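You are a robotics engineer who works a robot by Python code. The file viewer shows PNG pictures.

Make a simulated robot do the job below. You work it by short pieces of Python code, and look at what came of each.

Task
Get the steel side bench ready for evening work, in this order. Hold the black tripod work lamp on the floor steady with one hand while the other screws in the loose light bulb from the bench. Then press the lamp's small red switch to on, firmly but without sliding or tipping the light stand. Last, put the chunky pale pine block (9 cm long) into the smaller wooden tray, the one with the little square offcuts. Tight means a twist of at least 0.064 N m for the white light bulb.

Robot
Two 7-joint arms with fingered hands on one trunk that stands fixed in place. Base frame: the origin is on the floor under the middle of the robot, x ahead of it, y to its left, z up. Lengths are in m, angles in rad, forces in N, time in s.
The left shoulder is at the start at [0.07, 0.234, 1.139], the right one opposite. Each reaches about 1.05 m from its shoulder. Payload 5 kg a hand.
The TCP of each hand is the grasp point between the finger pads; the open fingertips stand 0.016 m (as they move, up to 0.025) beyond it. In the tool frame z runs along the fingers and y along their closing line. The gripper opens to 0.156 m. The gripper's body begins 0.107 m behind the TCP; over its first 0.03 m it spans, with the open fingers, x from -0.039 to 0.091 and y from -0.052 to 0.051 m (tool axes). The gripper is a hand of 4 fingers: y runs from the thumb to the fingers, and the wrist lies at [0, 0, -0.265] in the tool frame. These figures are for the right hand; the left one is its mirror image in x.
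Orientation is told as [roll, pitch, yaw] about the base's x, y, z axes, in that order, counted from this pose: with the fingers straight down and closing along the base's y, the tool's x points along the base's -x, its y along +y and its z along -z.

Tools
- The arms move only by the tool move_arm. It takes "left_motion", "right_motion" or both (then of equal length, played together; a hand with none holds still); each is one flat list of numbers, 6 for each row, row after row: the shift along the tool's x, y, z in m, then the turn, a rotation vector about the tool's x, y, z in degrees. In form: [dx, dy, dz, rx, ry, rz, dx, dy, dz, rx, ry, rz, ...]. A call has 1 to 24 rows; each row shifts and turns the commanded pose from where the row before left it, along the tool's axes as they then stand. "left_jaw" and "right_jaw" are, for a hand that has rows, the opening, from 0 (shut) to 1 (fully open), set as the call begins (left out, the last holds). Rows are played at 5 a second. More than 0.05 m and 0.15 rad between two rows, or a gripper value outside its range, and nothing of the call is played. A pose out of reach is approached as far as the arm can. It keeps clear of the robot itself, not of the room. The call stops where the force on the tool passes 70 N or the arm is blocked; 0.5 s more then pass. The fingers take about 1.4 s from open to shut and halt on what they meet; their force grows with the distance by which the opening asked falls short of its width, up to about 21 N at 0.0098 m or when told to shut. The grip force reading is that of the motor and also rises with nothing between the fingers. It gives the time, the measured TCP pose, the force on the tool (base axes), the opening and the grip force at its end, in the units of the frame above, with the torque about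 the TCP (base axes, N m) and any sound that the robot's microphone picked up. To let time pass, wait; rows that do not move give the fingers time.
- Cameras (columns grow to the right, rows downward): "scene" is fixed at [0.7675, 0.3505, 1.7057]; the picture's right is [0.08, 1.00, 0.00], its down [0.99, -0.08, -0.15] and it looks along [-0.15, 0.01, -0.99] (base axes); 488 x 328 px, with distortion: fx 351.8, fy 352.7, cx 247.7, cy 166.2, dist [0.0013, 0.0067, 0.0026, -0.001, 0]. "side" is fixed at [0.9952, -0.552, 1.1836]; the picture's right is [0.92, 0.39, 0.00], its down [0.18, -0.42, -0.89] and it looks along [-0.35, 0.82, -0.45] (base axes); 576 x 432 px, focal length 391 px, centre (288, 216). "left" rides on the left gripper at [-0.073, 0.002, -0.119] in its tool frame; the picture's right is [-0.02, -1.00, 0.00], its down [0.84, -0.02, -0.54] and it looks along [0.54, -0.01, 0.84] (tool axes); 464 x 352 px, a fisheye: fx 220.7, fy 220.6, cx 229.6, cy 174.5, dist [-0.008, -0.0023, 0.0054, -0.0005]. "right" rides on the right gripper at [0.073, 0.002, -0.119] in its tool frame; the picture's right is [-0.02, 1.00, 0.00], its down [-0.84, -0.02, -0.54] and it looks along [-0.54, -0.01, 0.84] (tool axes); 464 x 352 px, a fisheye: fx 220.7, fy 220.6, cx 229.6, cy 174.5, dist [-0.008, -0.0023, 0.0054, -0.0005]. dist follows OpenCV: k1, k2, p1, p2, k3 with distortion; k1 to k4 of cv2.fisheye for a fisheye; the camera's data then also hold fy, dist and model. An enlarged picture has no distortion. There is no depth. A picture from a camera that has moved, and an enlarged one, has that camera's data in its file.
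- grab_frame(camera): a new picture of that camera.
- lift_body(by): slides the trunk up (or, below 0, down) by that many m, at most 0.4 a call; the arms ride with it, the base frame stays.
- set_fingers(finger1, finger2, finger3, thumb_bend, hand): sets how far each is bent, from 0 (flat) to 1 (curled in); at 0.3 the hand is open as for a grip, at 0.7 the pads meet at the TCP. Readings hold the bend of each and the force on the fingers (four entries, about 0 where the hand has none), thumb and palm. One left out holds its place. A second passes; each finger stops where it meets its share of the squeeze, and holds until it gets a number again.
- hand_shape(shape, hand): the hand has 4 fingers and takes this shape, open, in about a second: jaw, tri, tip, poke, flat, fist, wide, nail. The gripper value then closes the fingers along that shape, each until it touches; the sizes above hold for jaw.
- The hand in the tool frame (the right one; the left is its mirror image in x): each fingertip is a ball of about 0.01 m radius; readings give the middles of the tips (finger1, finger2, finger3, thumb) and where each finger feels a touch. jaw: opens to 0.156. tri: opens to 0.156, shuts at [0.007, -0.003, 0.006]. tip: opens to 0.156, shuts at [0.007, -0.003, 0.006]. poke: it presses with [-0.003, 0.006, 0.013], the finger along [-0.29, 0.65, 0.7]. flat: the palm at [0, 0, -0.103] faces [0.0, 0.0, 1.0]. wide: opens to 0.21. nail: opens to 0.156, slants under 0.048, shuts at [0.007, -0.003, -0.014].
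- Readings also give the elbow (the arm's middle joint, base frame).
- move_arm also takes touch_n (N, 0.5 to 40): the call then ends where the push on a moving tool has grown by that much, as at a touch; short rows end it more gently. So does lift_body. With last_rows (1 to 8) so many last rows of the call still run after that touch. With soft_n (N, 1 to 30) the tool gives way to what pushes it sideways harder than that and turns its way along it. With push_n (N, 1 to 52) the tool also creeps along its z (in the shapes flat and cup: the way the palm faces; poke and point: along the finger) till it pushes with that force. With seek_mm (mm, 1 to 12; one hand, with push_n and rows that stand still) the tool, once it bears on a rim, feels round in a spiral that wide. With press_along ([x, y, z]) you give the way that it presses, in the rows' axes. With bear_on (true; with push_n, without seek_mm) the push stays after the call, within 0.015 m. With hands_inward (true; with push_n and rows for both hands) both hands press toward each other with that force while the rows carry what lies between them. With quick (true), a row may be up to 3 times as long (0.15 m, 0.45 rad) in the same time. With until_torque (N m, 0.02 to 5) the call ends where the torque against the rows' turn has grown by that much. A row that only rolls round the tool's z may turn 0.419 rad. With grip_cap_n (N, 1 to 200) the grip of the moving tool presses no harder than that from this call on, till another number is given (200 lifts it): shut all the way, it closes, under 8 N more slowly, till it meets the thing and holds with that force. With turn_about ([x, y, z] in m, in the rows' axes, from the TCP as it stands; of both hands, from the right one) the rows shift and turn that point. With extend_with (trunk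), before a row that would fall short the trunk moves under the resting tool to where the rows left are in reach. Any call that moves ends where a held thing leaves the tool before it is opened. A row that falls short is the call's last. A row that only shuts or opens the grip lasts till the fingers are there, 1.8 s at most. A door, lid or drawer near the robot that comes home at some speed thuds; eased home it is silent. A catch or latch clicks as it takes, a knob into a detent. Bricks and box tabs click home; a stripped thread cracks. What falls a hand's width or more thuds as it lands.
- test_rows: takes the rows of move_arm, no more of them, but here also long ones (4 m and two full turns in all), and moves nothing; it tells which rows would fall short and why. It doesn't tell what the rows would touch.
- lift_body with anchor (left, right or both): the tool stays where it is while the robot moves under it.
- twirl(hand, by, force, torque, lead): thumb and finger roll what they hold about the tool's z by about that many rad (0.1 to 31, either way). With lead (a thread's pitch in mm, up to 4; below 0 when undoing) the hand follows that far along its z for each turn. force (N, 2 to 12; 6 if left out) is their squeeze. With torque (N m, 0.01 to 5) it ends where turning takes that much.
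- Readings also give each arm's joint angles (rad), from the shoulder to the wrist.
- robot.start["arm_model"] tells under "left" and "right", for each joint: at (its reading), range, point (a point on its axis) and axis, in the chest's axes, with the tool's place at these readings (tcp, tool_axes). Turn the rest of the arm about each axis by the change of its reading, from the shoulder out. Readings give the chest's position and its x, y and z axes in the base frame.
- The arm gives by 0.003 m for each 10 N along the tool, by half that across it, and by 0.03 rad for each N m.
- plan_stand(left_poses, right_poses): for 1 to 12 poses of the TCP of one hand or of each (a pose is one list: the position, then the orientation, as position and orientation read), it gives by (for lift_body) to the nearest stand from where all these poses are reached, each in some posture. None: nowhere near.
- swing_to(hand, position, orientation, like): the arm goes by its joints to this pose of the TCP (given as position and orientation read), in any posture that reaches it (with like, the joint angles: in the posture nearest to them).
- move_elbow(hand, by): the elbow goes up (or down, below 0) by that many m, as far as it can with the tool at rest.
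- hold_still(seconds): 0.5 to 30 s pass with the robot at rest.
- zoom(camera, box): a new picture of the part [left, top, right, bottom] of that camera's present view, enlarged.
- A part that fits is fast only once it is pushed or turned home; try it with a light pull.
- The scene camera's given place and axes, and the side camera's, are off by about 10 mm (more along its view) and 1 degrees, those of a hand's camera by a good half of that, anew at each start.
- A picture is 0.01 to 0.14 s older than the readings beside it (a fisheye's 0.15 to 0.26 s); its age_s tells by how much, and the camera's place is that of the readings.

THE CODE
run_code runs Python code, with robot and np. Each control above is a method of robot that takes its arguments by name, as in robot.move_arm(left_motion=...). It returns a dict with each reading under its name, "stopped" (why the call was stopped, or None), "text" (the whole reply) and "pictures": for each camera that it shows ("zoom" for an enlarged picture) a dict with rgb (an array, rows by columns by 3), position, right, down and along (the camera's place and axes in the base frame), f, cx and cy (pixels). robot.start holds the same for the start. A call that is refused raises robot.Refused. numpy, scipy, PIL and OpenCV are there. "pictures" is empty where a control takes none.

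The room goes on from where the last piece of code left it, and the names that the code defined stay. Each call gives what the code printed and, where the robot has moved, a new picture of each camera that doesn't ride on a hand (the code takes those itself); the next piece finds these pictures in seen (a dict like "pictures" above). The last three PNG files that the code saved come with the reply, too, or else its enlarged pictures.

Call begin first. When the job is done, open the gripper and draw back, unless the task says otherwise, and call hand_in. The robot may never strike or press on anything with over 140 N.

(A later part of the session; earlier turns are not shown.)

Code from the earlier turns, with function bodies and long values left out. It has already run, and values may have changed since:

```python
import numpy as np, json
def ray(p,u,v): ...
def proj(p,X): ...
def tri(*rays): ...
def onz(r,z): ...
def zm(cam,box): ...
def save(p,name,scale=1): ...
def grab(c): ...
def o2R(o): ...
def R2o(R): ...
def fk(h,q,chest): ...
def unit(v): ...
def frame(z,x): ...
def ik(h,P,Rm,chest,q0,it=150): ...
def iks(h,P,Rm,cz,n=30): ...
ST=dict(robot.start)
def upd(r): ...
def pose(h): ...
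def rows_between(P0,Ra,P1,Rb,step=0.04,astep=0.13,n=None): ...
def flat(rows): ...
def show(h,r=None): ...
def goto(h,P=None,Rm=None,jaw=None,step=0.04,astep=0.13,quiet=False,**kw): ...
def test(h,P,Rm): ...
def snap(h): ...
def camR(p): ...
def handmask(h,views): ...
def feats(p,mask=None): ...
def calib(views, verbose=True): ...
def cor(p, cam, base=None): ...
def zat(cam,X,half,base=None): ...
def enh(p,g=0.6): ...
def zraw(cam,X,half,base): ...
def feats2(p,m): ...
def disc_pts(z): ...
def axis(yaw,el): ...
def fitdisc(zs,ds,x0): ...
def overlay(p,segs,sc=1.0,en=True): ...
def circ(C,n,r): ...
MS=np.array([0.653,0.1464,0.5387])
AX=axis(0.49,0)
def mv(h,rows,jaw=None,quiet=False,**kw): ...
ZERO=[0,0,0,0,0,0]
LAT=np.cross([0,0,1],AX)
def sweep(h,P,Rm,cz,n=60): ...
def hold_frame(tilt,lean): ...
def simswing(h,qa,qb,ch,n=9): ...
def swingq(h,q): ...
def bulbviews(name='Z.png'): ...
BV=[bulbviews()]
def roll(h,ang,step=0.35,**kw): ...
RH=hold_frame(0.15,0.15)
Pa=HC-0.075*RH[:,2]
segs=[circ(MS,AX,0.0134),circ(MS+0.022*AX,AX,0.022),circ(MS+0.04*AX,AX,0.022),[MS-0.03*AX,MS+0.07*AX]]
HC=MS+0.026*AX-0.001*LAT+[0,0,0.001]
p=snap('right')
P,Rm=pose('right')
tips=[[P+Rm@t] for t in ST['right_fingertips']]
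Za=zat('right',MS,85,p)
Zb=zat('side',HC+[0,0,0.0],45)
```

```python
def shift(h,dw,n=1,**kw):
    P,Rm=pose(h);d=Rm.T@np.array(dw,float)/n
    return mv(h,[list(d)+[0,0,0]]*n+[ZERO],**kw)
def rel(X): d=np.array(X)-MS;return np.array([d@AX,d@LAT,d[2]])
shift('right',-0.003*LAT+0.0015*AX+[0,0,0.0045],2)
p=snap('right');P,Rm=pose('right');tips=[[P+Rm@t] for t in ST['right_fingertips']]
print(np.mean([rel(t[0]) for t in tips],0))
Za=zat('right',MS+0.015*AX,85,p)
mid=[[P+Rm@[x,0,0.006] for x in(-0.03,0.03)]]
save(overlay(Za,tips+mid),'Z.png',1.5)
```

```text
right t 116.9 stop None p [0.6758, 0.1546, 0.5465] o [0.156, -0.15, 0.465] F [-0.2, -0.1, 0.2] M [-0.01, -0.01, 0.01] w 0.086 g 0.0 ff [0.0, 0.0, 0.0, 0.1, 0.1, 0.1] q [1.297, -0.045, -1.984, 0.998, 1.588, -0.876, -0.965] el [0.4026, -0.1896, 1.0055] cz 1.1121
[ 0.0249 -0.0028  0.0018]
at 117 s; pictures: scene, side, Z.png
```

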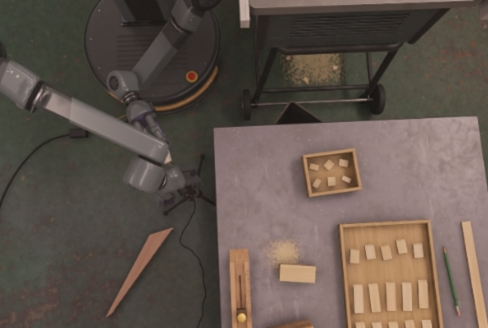

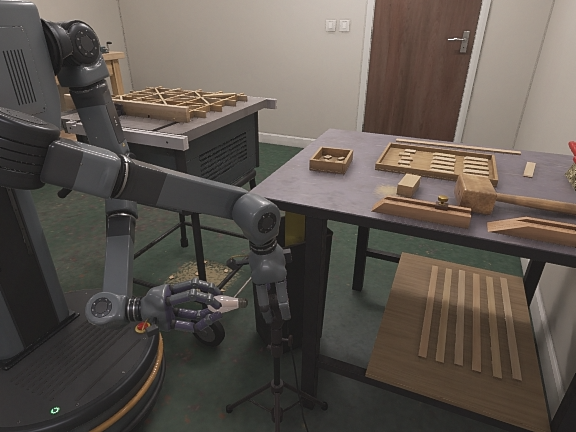

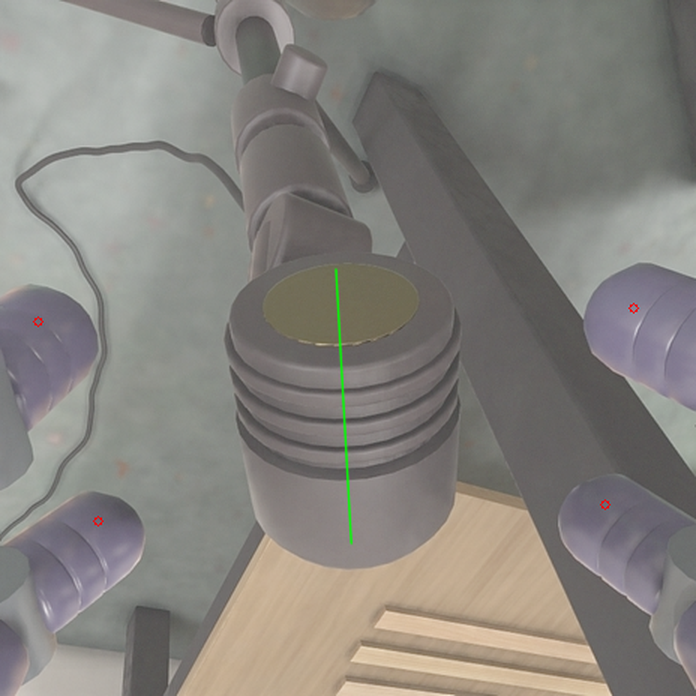

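```python
feet0=zm('side',[216,340,340,432])
shift('right',0.001*AX,1)
mv('right',[ZERO]*8,jaw=0.0,grip_cap_n=6);print(ST.get('right_touch'),ST['right_mean force'])
mv('right',[ZERO]*8,jaw=0.0,grip_cap_n=18);print(ST.get('right_touch'),ST['right_mean force'])
p=snap('right');show('right');P,Rm=pose('right');tips=[[P+Rm@t] for t in ST['right_fingertips']]
Za=zat('right',MS+0.0*AX,85,p)
feet1=zm('side',[216,340,340,432])
save(np.hstack([overlay(Za,tips+segs)[:427],enh(feet0)[:427],enh(feet1)[:427]]),'Z.png',1.0)
```

```text
right t 118.3 stop None p [0.677, 0.1561, 0.5467] o [0.156, -0.15, 0.465] F [0.4, 0.3, 0.2] M [0.03, 0.02, 0.01] w 0.086 g 0.0 ff [0.0, 0.1, 0.0, 0.0, 0.0, 0.0] q [1.295, -0.049, -1.983, 0.991, 1.59, -0.878, -0.97] el [0.4041, -0.184, 1.0056] cz 1.1121
right t 122.0 stop None p [0.6773, 0.1562, 0.5467] o [0.156, -0.151, 0.468] F [0.8, 1.3, 0.2] M [-0.02, -0.05, 0.02] w 0.0315 g 6.4 ff [5.7, 5.3, 4.1, 0.0, 6.7, 0.0] q [1.295, -0.049, -1.983, 0.991, 1.59, -0.878, -0.97] el [0.4041, -0.184, 1.0056] cz 1.1121
[[0.0215, 0.0204, 0.0066], [-0.018, 0.0202, 0.0075], [-0.0175, -0.0184, 0.0078], [0.0222, -0.0186, 0.0053]] [0.46, 0.2, 0.13]
right t 124.1 stop None p [0.6781, 0.1551, 0.5457] o [0.152, -0.153, 0.47] F [2.9, 0.2, 0.3] M [0.13, -0.02, 0.03] w 0.0313 g 17.9 ff [16.0, 14.5, 13.6, 0.0, 17.8, 0.0] q [1.295, -0.049, -1.984, 0.993, 1.587, -0.876, -0.97] el [0.4041, -0.184, 1.0056] cz 1.1121
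[[0.0217, 0.02, 0.0051], [-0.0185, 0.0202, 0.0082], [-0.0194, -0.0175, 0.0073], [0.0219, -0.0184, 0.0064]] [2.37, 0.28, 0.31]
right t 124.6 stop None p [0.6781, 0.1551, 0.5457] o [0.152, -0.153, 0.47] F [2.0, 0.4, 0.1] M [0.09, -0.05, 0.01] w 0.0313 g 18.0 ff [16.0, 14.6, 13.5, 0.0, 17.8, 0.0] q [1.295, -0.049, -1.984, 0.993, 1.587, -0.876, -0.97] el [0.4041, -0.184, 1.0056] cz 1.1121
at 125 s; pictures: scene, side, Z.png
```

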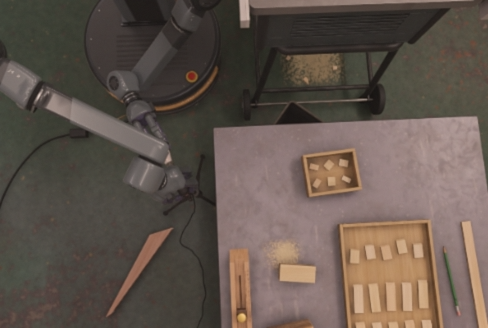

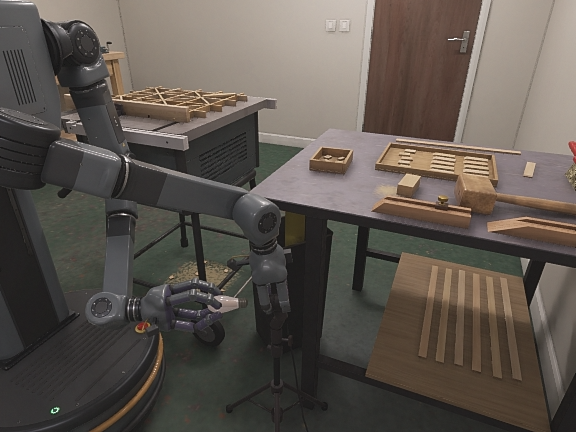

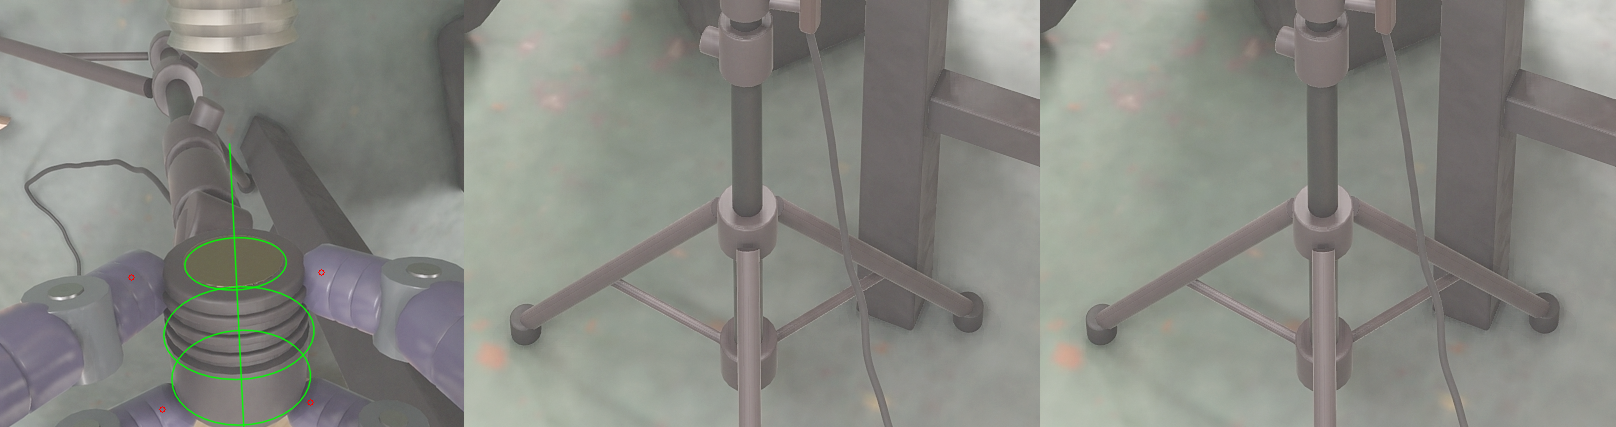

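```python
shift('right',[0.0008,0,0],1);upd(robot.hold_still(seconds=1));print(ST['right_mean force'])
Rl=pose('left')[1]
mv('left',[[0,0,0.0085,0,0,0]]*4+[ZERO],touch_n=3)
def alignviews(name='Z.png',ov=True):
    p=snap('right');P,Rm=pose('left');print('left rel',rel(P),'axis',Rm[:,2],'Fl',ST['left_mean force'],'Fr',ST['right_mean force'])
    a=zat('right',MS-0.012*AX,62,p);b=zat('side',MS+0.0*AX,27);c=zat('left',MS,50)
    ims=[enh(a),enh(b),enh(c)];ims=[np.pad(i,((0,464-i.shape[0]),(0,0),(0,0))) for i in ims]
    save(np.hstack(ims),name);return a,b,c
AV=alignviews()
```

```text
right t 125.5 stop None p [0.6782, 0.1551, 0.5457] o [0.151, -0.153, 0.471] F [0.9, -0.7, 1.0] M [0.1, -0.06, 0.04] w 0.0313 g 17.6 ff [16.2, 14.2, 13.3, 0.0, 17.6, 0.0] q [1.293, -0.049, -1.984, 0.99, 1.587, -0.878, -0.972] el [0.4037, -0.1867, 1.0058] cz 1.1121
[0.46, -0.1, 0.57]
left t 128.6 stop None p [0.5723, 0.103, 0.5374] o [1.569, -0.003, -1.084] F [-1.0, -0.5, -0.3] M [0.0, -0.02, -0.01] w 0.0158 g 9.4 ff [12.6, 12.1, 12.3, 0.1, 10.4, 0.0] q [0.124, 0.183, -1.098, 1.016, -1.405, -1.463, 2.225] el [0.1261, 0.2686, 0.7669] cz 1.1121
left rel [-0.0918 -0.0004 -0.0013] axis [ 0.8838  0.4678 -0.0018] Fl [0.11, -0.32, -0.24] Fr [-0.35, -0.07, 0.21]
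at 129 s; pictures: scene, side, Z.png
```

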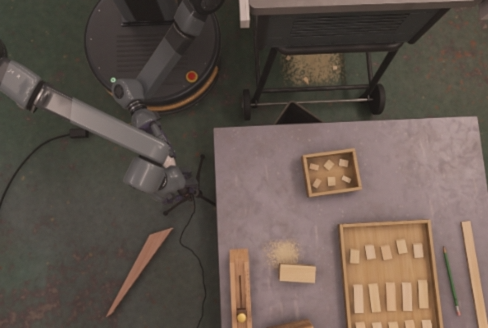

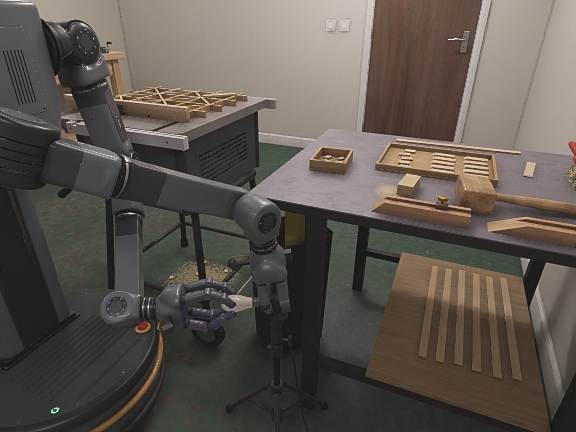

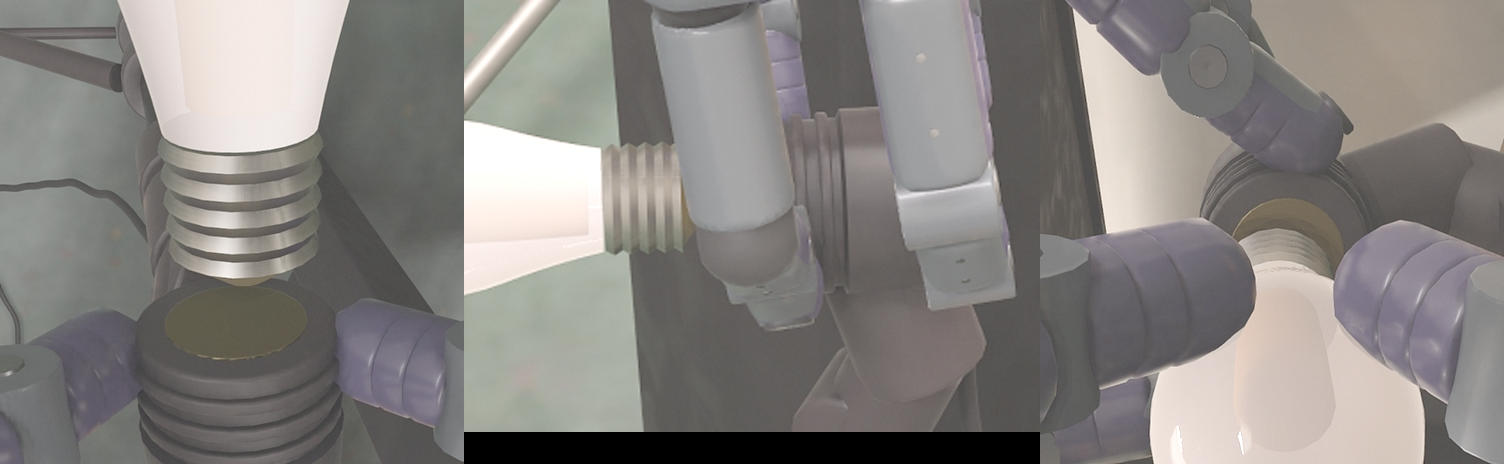

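```python
a,b,c=AV
def onplane(r,s):
    o,d=r;t=(s-(o-MS)@AX)/(d@AX);return o+t*d
def lat2(r1,r2):
    X,e=tri(r1,r2);return rel(X),e
print('neck ring',lat2(ray(a,241.5,133.5),ray(b,603-464,199.5)))
print('last ring',lat2(ray(a,243.5,248),ray(b,680-464,197)))
print('mouth',lat2(ray(a,236,322.5),ray(b,748-464,202)))
print('ring .022',lat2(ray(a,241,415),ray(b,843-464,197)))
save(enh(a),'Z1.png',2);save(enh(b),'Z2.png',2);save(enh(c),'Z3.png',2)
```

```text
neck ring (array([-0.0348,  0.0011,  0.0061]), array([0., 0.]))
last ring (array([-0.0169,  0.0008,  0.0057]), array([0.0001, 0.0001]))
mouth (array([-0.0015, -0.0006,  0.0036]), array([0.0007, 0.0007]))
ring .022 (array([ 0.0206, -0.0002,  0.0027]), array([0.001, 0.001]))
at 129 s; pictures: Z1.png, Z2.png, Z3.png
```

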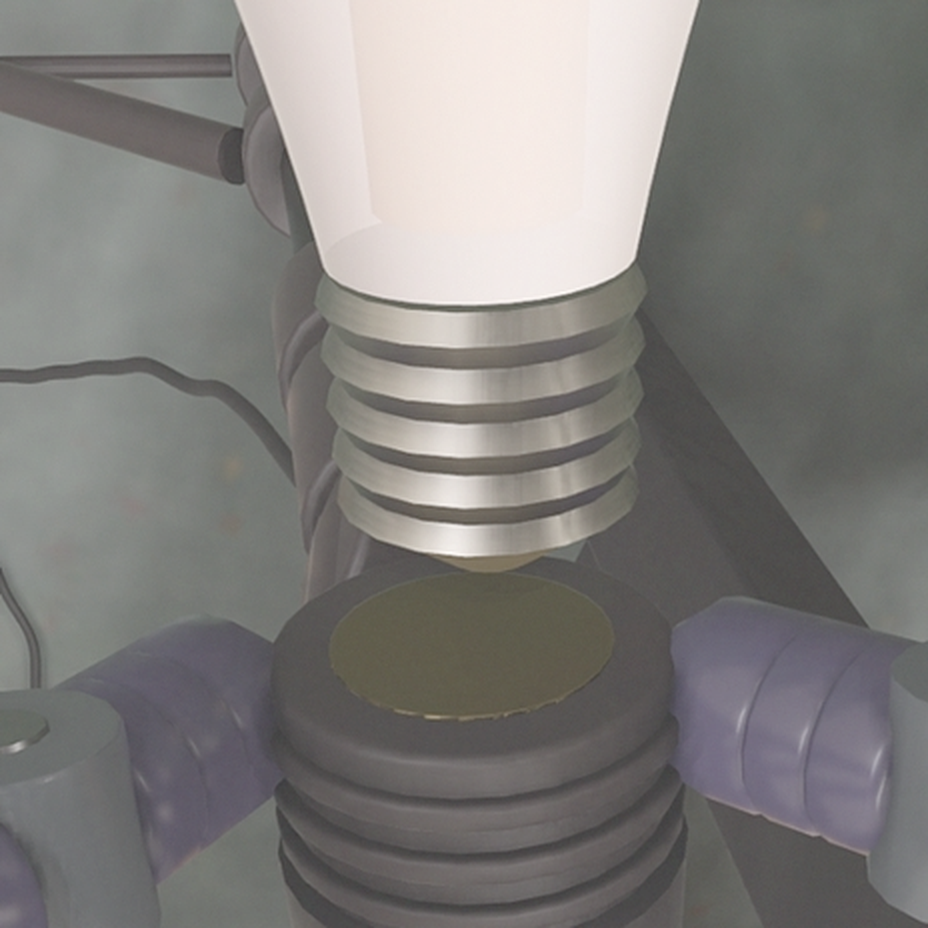

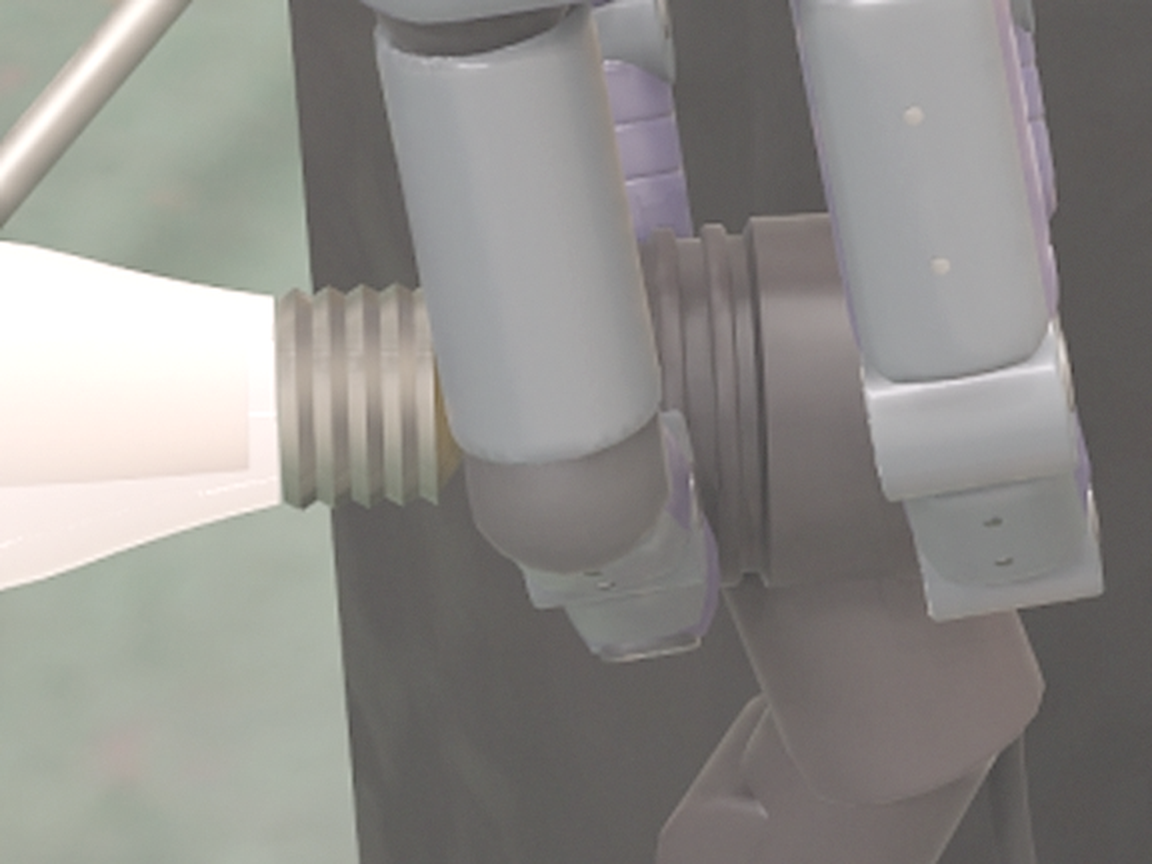

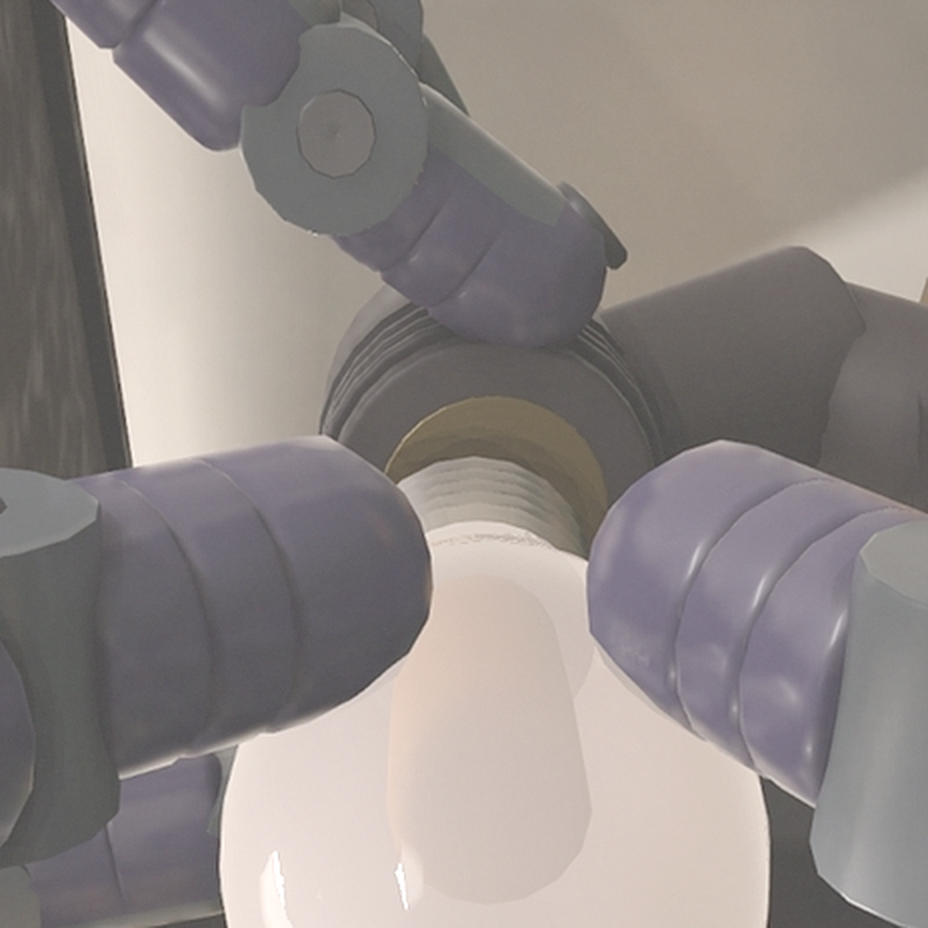

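```python
shift('left',-0.0012*LAT+[0,0,-0.0022],1)
mv('left',[[0,0,0.003,0,0,0]]*3+[ZERO],touch_n=3)
AV=alignviews()
```

```text
left t 130.0 stop None p [0.5744, 0.1011, 0.5362] o [1.569, -0.003, -1.084] F [-0.2, 0.7, -0.9] M [-0.02, 0.01, 0.01] w 0.0158 g 10.2 ff [12.8, 12.1, 12.4, 0.1, 10.3, 0.0] q [0.127, 0.176, -1.1, 1.004, -1.407, -1.463, 2.231] el [0.1282, 0.2659, 0.7637] cz 1.1121
left t 131.3 stop None p [0.5808, 0.1066, 0.5349] o [1.569, -0.003, -1.084] F [0.3, 0.3, -0.1] M [-0.02, 0.01, 0.0] w 0.0162 g 10.1 ff [12.3, 12.6, 11.9, 0.0, 10.8, 0.0] q [0.136, 0.178, -1.094, 0.993, -1.401, -1.452, 2.236] el [0.1321, 0.2688, 0.7661] cz 1.1121
left rel [-0.0826 -0.0013 -0.0037] axis [ 0.8838  0.4678 -0.0018] Fl [0.09, 0.06, -0.09] Fr [-0.58, -0.03, 0.35]
at 132 s; pictures: scene, side, Z.png
```

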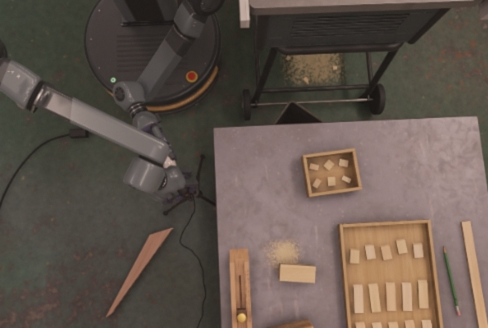

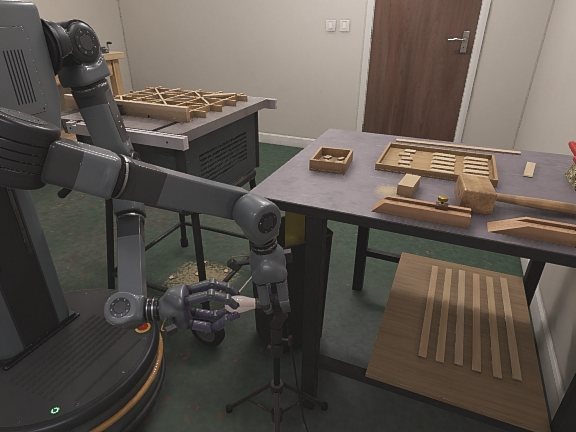

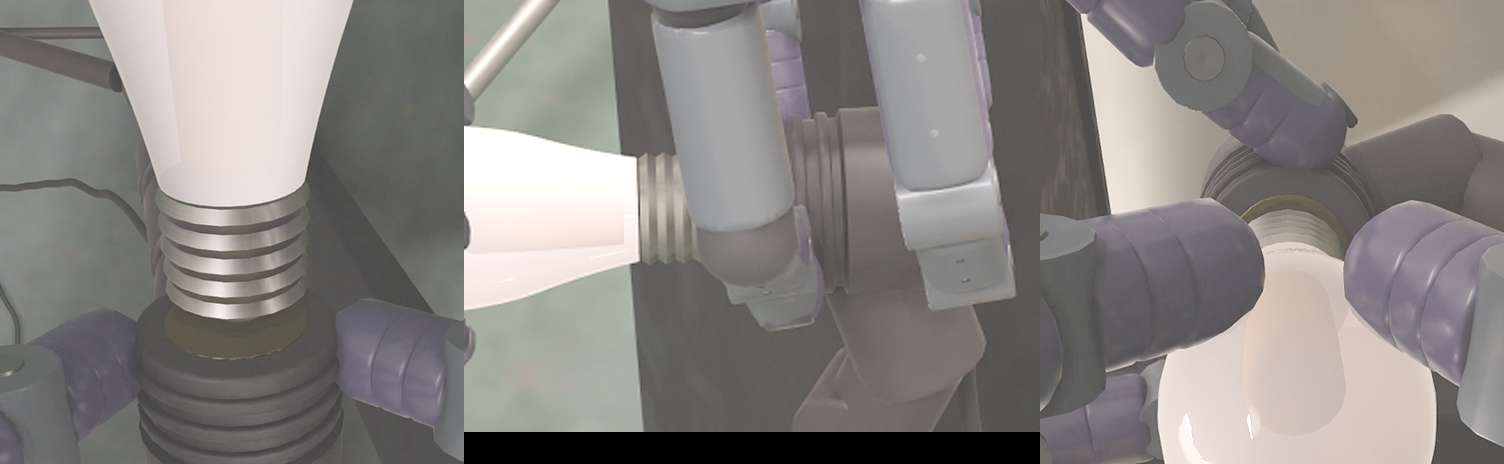

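```python
r=mv('left',[[0,0,0.0015,0,0,0]]*18,touch_n=3);print(r['text'][:300])
AV=alignviews();show('left');show('right')
```

```text
left t 135.5 stop stopped in row 16 (left hand): the force on the tool changed by as much as was asked; the commanded pose now lies on the row's line, as far along as the tool got p [0.5981, 0.1156, 0.5356] o [1.567, -0.002, -1.081] F [-0.7, -0.5, -3.1] M [-0.05, 0.0, 0.02] w 0.0161 g 10.0 ff [12.8, 13.2, 12.5, 0.1, 11.7, 0.0] q [0.162, 0.18, -1.082, 0.97, -1.393, -1.422, 2.243] el [0.1414, 0.2668, 0.7658] cz 1.1121
time_s: 135.5
left_position: [0.5981, 0.1156, 0.5356]
left_orientation: [1.567, -0.002, -1.081]
left_ft_force: [-0.7, -0.5, -3.1]
left_moment: [-0.05, 0.0, 0.02]
left_grip_width: 0.0161
left_grasp_force: 10.0
left_shape: jaw
left_bend: [0.68, 0.67, 0.67, 0.66]
left_finger forces: [12.8, 13.2, 12.5, 
left rel [-0.0629 -0.0013 -0.003 ] axis [ 0.8824  0.4704 -0.0038] Fl [-0.04, -0.85, -3.52] Fr [-0.93, -0.79, 0.91]
left t 136.0 stop None p [0.5981, 0.1156, 0.5357] o [1.567, -0.002, -1.081] F [0.1, -0.8, -3.8] M [0.0, -0.02, 0.01] w 0.0155 g 10.5 ff [12.7, 13.0, 12.4, 0.0, 12.0, 0.0] q [0.162, 0.18, -1.082, 0.97, -1.393, -1.422, 2.243] el [0.1414, 0.2668, 0.7658] cz 1.1121
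right t 136.0 stop None p [0.6785, 0.1554, 0.5458] o [0.154, -0.154, 0.465] F [-0.4, -1.0, 0.8] M [0.05, -0.03, -0.05] w 0.0313 g 17.6 ff [18.0, 14.1, 14.1, 0.0, 18.1, 0.1] q [1.295, -0.047, -1.984, 0.993, 1.585, -0.874, -0.965] el [0.404, -0.1845, 1.0042] cz 1.1121
at 136 s; pictures: scene, side, Z.png
```

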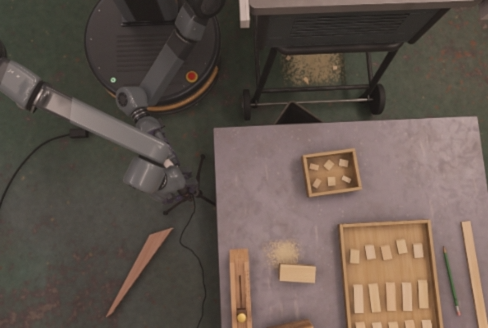

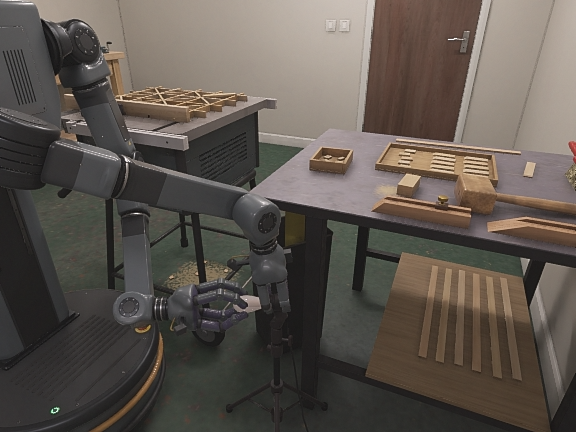

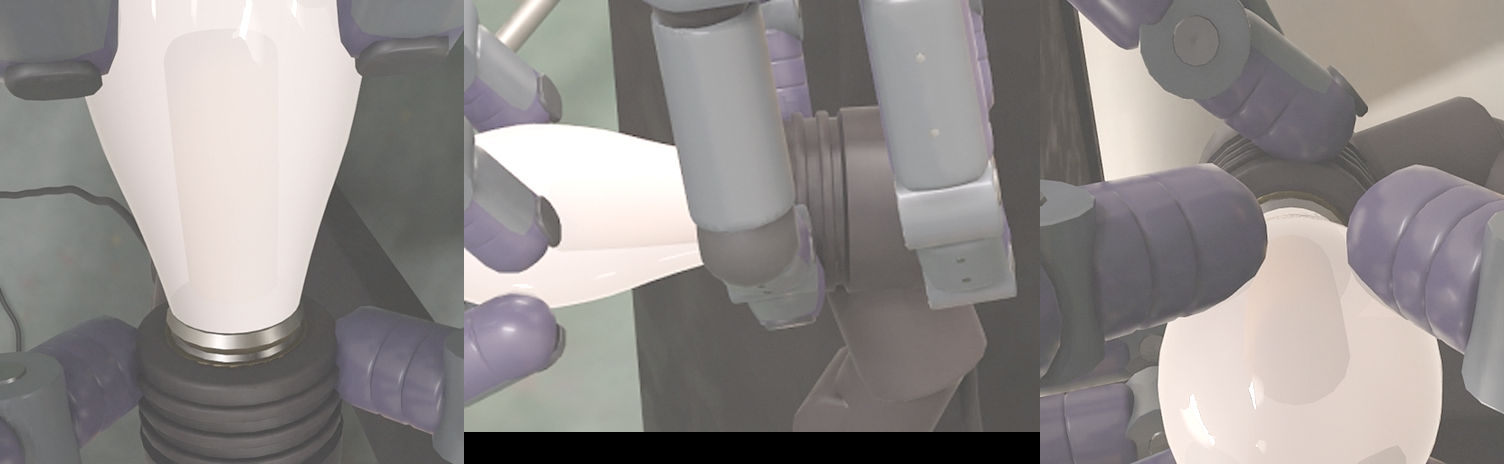

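```python
def fr(h,key='_mean force'):
    F=np.array(ST[h+key]);return np.array([F@AX,F@LAT,F[2]]).round(2)
def rep(sec=1.0):
    upd(robot.hold_still(seconds=sec));P,Rm=pose('left')
    print('  rel',rel(P).round(4),'Fl',fr('left'),'Fr',fr('right'),'Ml',fr('left','_moment'),'Mr',fr('right','_moment'),'q7',ST['left_joint angles'][6],'el',ST['left_elbow'],'ff',ST['left_finger forces'],ST.get('sound'))
shift('left',[0,0,-0.0007]-0.0002*LAT,1,quiet=True);rep()
r=mv('left',[[0,0,0.0005,0,0,0]]*6,touch_n=3);rep()
print([k for k in r.keys()])
```

```text
rel [-0.0629 -0.0013 -0.003 ] Fl [ 0.05 -0.29 -3.14] Fr [-1.06 -0.39  0.78] Ml [ 0.02 -0.01  0.03] Mr [ 0.03 -0.09 -0.05] q7 2.243 el [0.1414, 0.2668, 0.7658] ff [12.8, 13.0, 12.3, 0.1, 11.8, 0.0] None
left t 139.3 stop stopped in row 5 (left hand): the force on the tool changed by as much as was asked; the commanded pose now lies on the row's line, as far along as the tool got p [0.5985, 0.1155, 0.5355] o [1.569, -0.003, -1.082] F [-1.5, 1.2, -0.1] M [-0.01, -0.03, 0.01] w 0.0152 g 9.9 ff [13.7, 13.7, 12.8, 0.0, 10.6, 0.0] q [0.164, 0.176, -1.082, 0.965, -1.395, -1.422, 2.246] el [0.1435, 0.2666, 0.7669] cz 1.1121
  rel [-0.0625 -0.0017 -0.0032] Fl [-0.52  0.85 -0.01] Fr [-1.05  0.01  0.67] Ml [-0.03 -0.01  0.04] Mr [ 0.03 -0.05 -0.08] q7 2.246 el [0.1452, 0.2685, 0.7681] ff [13.8, 13.6, 12.5, 0.1, 10.7, 0.0] None
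['stopped', 'text', 'time_s', 'left_position', 'left_orientation', 'left_ft_force', 'left_moment', 'left_grip_width', 'left_grasp_force', 'left_shape', 'left_bend', 'left_finger forces', 'left_fingertips', 'left_touch', 'left_joint angles', 'left_elbow', 'right_position', 'right_orientation', 'right_ft_force', 'right_moment', 'right_grip_width', 'right_grasp_force', 'right_shape', 'right_bend', 'right_finger forces', 'right_fingertips', 'right_touch', 'right_joint angles', 'right_elbow', "left joints allow a turn about the tool's z of", 'trunk travel left (down, up)', 'chest position', 'chest axes', 'stopped in row 5 (left hand)', 'pictures']
at 140 s; pictures: scene, side
```

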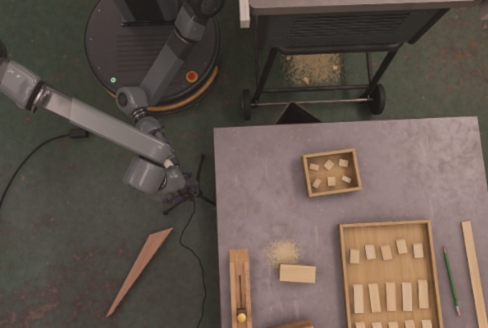

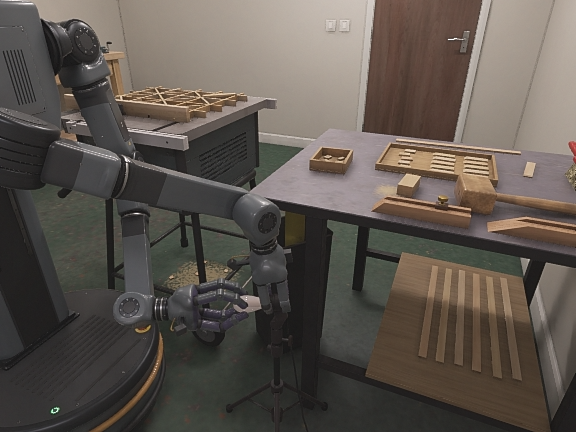

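```python
r=mv('left',[[0,0,0.0005,0,0,0]]*10,touch_n=3);rep()
AV=alignviews()
```

```text
left t 142.2 stop stopped in row 7 (left hand): the force on the tool changed by as much as was asked; the commanded pose now lies on the row's line, as far along as the tool got p [0.6004, 0.1155, 0.5347] o [1.569, -0.003, -1.082] F [-2.2, -0.1, 0.2] M [-0.03, -0.03, 0.0] w 0.0153 g 9.9 ff [13.9, 13.7, 12.9, 0.1, 10.8, 0.1] q [0.164, 0.176, -1.082, 0.965, -1.395, -1.422, 2.244] el [0.1452, 0.2685, 0.7681] cz 1.1121
  rel [-0.061  -0.002  -0.0038] Fl [-1.4  -0.4  -1.44] Fr [-0.66 -0.22  0.47] Ml [-0.01 -0.03  0.  ] Mr [ 0.03 -0.03 -0.07] q7 2.244 el [0.1399, 0.2667, 0.766] ff [13.8, 13.1, 12.8, 0.0, 11.1, 0.0] None
left rel [-0.061  -0.002  -0.0039] axis [ 0.8829  0.4695 -0.0038] Fl [-0.28, -0.39, -0.98] Fr [-1.33, -0.25, 0.62]
at 144 s; pictures: scene, side, Z.png
```

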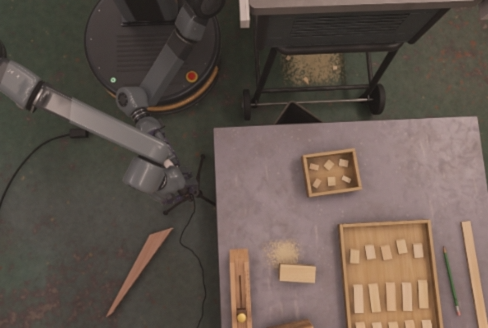

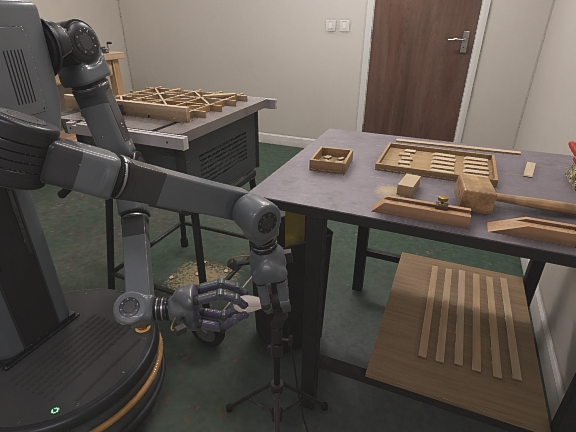

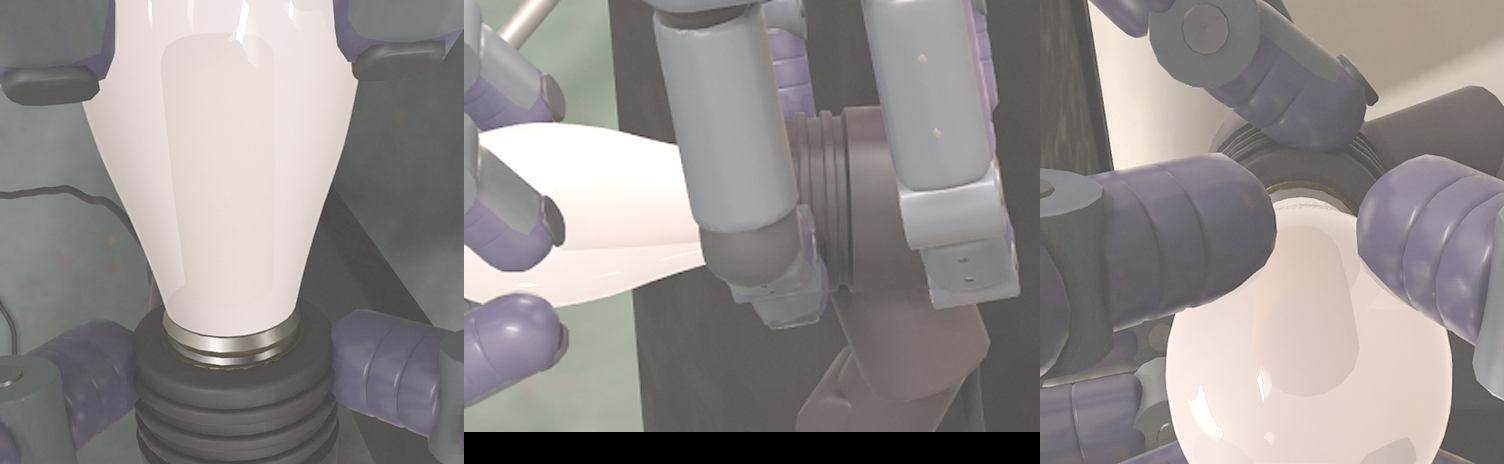

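```python
shift('right',-0.0008*AX,1,quiet=True);rep()
def turn(ang,step=0.1,**kw):
    n=int(np.ceil(abs(ang)/step));r=mv('left',[[0,0,0,0,0,np.degrees(ang/n)]]*n,quiet=True,**kw)
    extra={k:v for k,v in r.items() if not k.startswith(('left','right','chest','trunk','time','text','pictures','stopped'))}
    print('turn',ang,'M',fr('left','_moment'),'F',fr('left','_ft_force'),extra);return r
r=turn(1.5,0.1,push_n=2,until_torque=0.1);rep()
AV=alignviews()
```

```text
rel [-0.0611 -0.002  -0.0039] Fl [-1.02  0.04 -0.79] Fr [0.74 2.68 0.66] Ml [-0.03 -0.01  0.01] Mr [ 0.03 -0.09 -0.08] q7 2.244 el [0.1399, 0.2667, 0.766] ff [13.8, 13.2, 12.7, 0.1, 11.0, 0.0] None
turn 1.5 M [-0.03  0.04 -0.03] F [-1.19  0.75 -4.3 ] {}
  rel [-0.0586 -0.0014 -0.0032] Fl [-1.92  1.15 -3.75] Fr [ 1.07 -0.9   1.18] Ml [-0.02  0.01  0.  ] Mr [ 0.05 -0.07 -0.02] q7 0.747 el [0.1484, 0.269, 0.7698] ff [13.8, 12.1, 12.2, 0.0, 12.4, 0.0] None
left rel [-0.0586 -0.0014 -0.0032] axis [ 0.8835  0.4684 -0.0029] Fl [-2.68, 0.08, -3.44] Fr [1.68, -0.32, 0.65]
at 151 s; pictures: scene, side, Z.png
```

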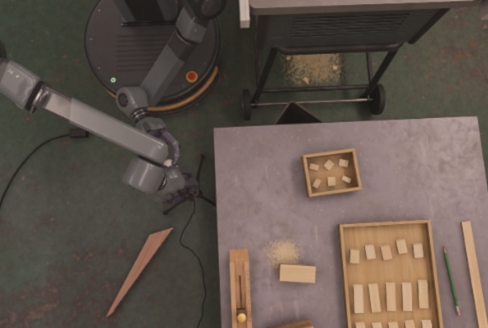

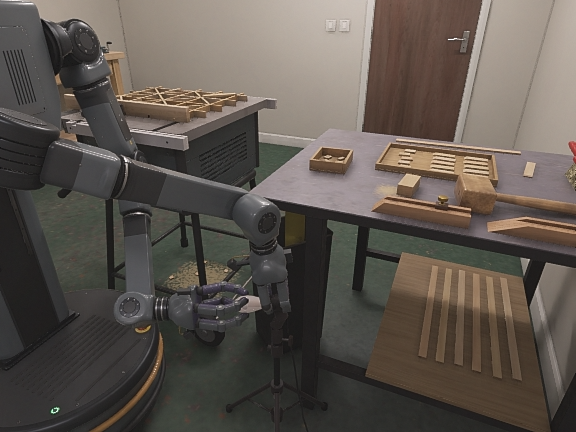

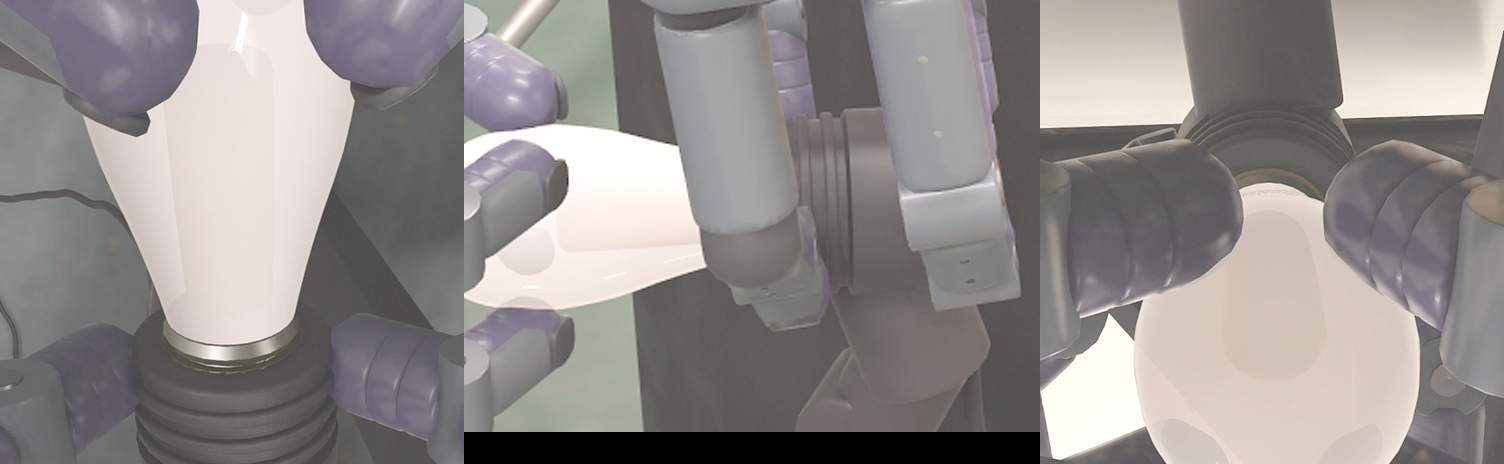

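```python
def relieve(k=0.00022,lim=0.001):
    F=fr('left');d=np.clip(F*k,-lim,lim)
    if np.hypot(F[1],F[2])>1.8: shift('left',d[1]*LAT+[0,0,d[2]],1,quiet=True);rep(0.6)
relieve()
for i in range(2):
    r=turn(1.5,0.08,push_n=2,until_torque=0.08);rep()
    if r['stopped']:break
    relieve()
AV=alignviews()
```

```text
rel [-0.059  -0.0012 -0.0034] Fl [-1.56  1.45 -0.75] Fr [ 0.01 -0.75  0.11] Ml [ 0.03 -0.01 -0.01] Mr [ 0.06 -0.12 -0.05] q7 0.75 el [0.1484, 0.269, 0.7698] ff [13.4, 13.3, 12.6, 0.0, 11.9, 0.1] None
turn 1.5 M [-0.03 -0.03 -0.02] F [-1.95  2.51  2.5 ] {}
  rel [-0.0594 -0.0011 -0.0043] Fl [-1.73  2.69  2.54] Fr [ 0.11 -0.54 -0.04] Ml [0.01 0.   0.03] Mr [ 0.02 -0.1  -0.05] q7 -0.75 el [0.1517, 0.2733, 0.7697] ff [13.6, 12.4, 12.5, 0.0, 12.7, 0.1] None
  rel [-0.0596 -0.001  -0.0042] Fl [-0.37  1.03  1.12] Fr [-0.82  0.19  0.02] Ml [-0.01  0.03 -0.01] Mr [ 0.   -0.13  0.  ] q7 -0.75 el [0.1508, 0.2725, 0.7728] ff [13.6, 12.9, 12.5, 0.0, 11.8, 0.0] None
turn 1.5 M [-0.01  0.07  0.01] F [-2.13 -1.02  2.1 ] {}
  rel [-0.0593 -0.002  -0.0034] Fl [-2.72 -0.93  1.72] Fr [-0.44  0.12 -0.11] Ml [-0.03  0.04 -0.01] Mr [ 0.09 -0.11 -0.01] q7 -2.243 el [0.1615, 0.2771, 0.7726] ff [13.8, 12.8, 12.4, 0.0, 12.3, 0.0] None
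  rel [-0.0592 -0.0023 -0.0033] Fl [-1.88  1.07  0.99] Fr [-0.33  0.34 -0.23] Ml [0.04 0.03 0.02] Mr [ 0.07 -0.08  0.  ] q7 -2.243 el [0.1615, 0.2771, 0.7726] ff [13.4, 12.8, 12.0, 0.0, 11.6, 0.1] None
left rel [-0.0593 -0.0024 -0.0033] axis [ 0.8814  0.4723 -0.0008] Fl [-1.96, 0.11, 1.66] Fr [-0.08, -0.38, -0.06]
at 166 s; pictures: scene, side, Z.png
```

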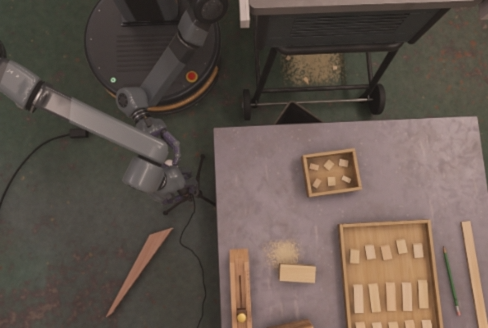

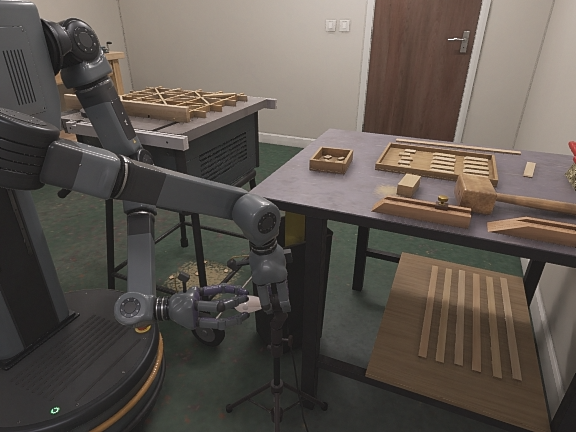

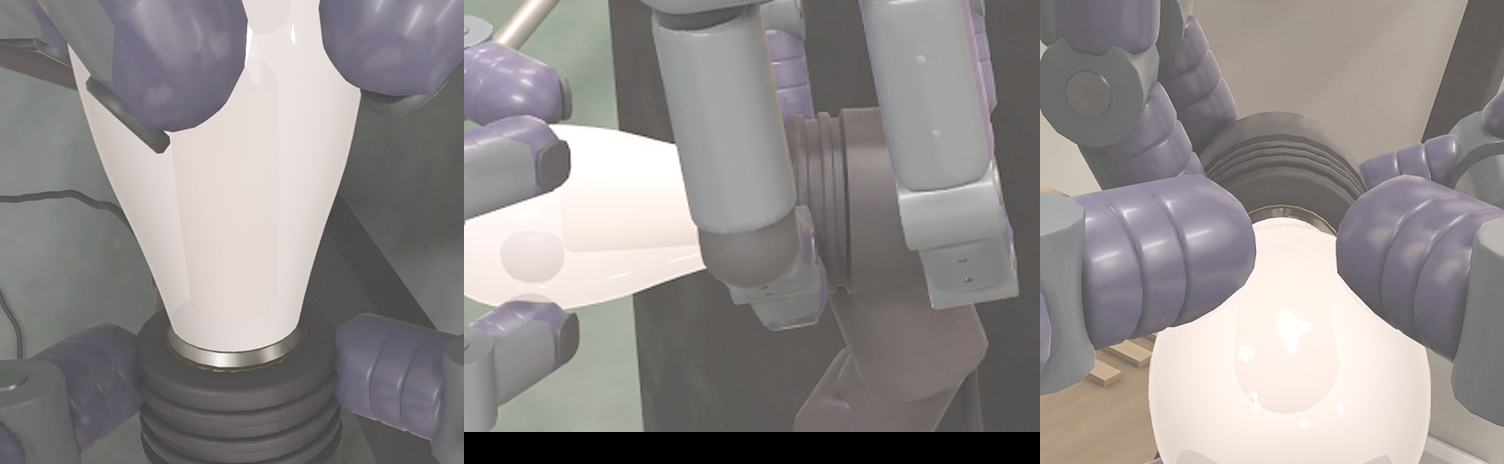

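```python
r=turn(0.55,0.06,push_n=2,until_torque=0.08);rep()
r=mv('left',[[0,0,-0.0005,0,0,0]]*8,touch_n=4);print(fr('left','_ft_force'),fr('right','_ft_force'));rep()
AV=alignviews()
```

```text
turn 0.55 M [-0.03 -0.02 -0.02] F [-2.76 -1.36  1.8 ] {}
  rel [-0.0593 -0.003  -0.0024] Fl [-2.78 -0.65  0.96] Fr [-0.02  0.1  -0.03] Ml [0.   0.   0.03] Mr [ 0.02 -0.09  0.01] q7 -2.791 el [0.1669, 0.2781, 0.7763] ff [13.8, 13.2, 12.6, 0.0, 12.0, 0.0] None
left t 172.0 stop stopped in row 8 (left hand): the force on the tool changed by as much as was asked; the commanded pose now lies on the row's line, as far along as the tool got p [0.6006, 0.1171, 0.5356] o [1.567, -1.235, -1.074] F [0.3, 0.2, 0.5] M [-0.01, 0.0, 0.02] w 0.0157 g 10.2 ff [13.3, 12.8, 12.5, 0.0, 11.3, 0.0] q [0.244, 0.215, -1.241, 0.97, -1.243, -1.492, -2.789] el [0.1657, 0.2767, 0.7738] cz 1.1121
[0.36 0.04 0.5 ] [-1.08  1.37 -0.1 ]
  rel [-0.06   -0.0012 -0.0031] Fl [0.74 0.28 0.46] Fr [-1.67  0.57  0.47] Ml [ 0.01 -0.04 -0.02] Mr [ 0.06 -0.12 -0.03] q7 -2.789 el [0.1657, 0.2767, 0.7738] ff [13.5, 12.5, 12.7, 0.0, 11.5, 0.0] None
left rel [-0.0599 -0.0012 -0.0031] axis [ 0.8818  0.4716 -0.0009] Fl [0.68, -0.12, 0.66] Fr [-2.37, -0.48, 0.37]
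at 173 s; pictures: scene, side, Z.png
```

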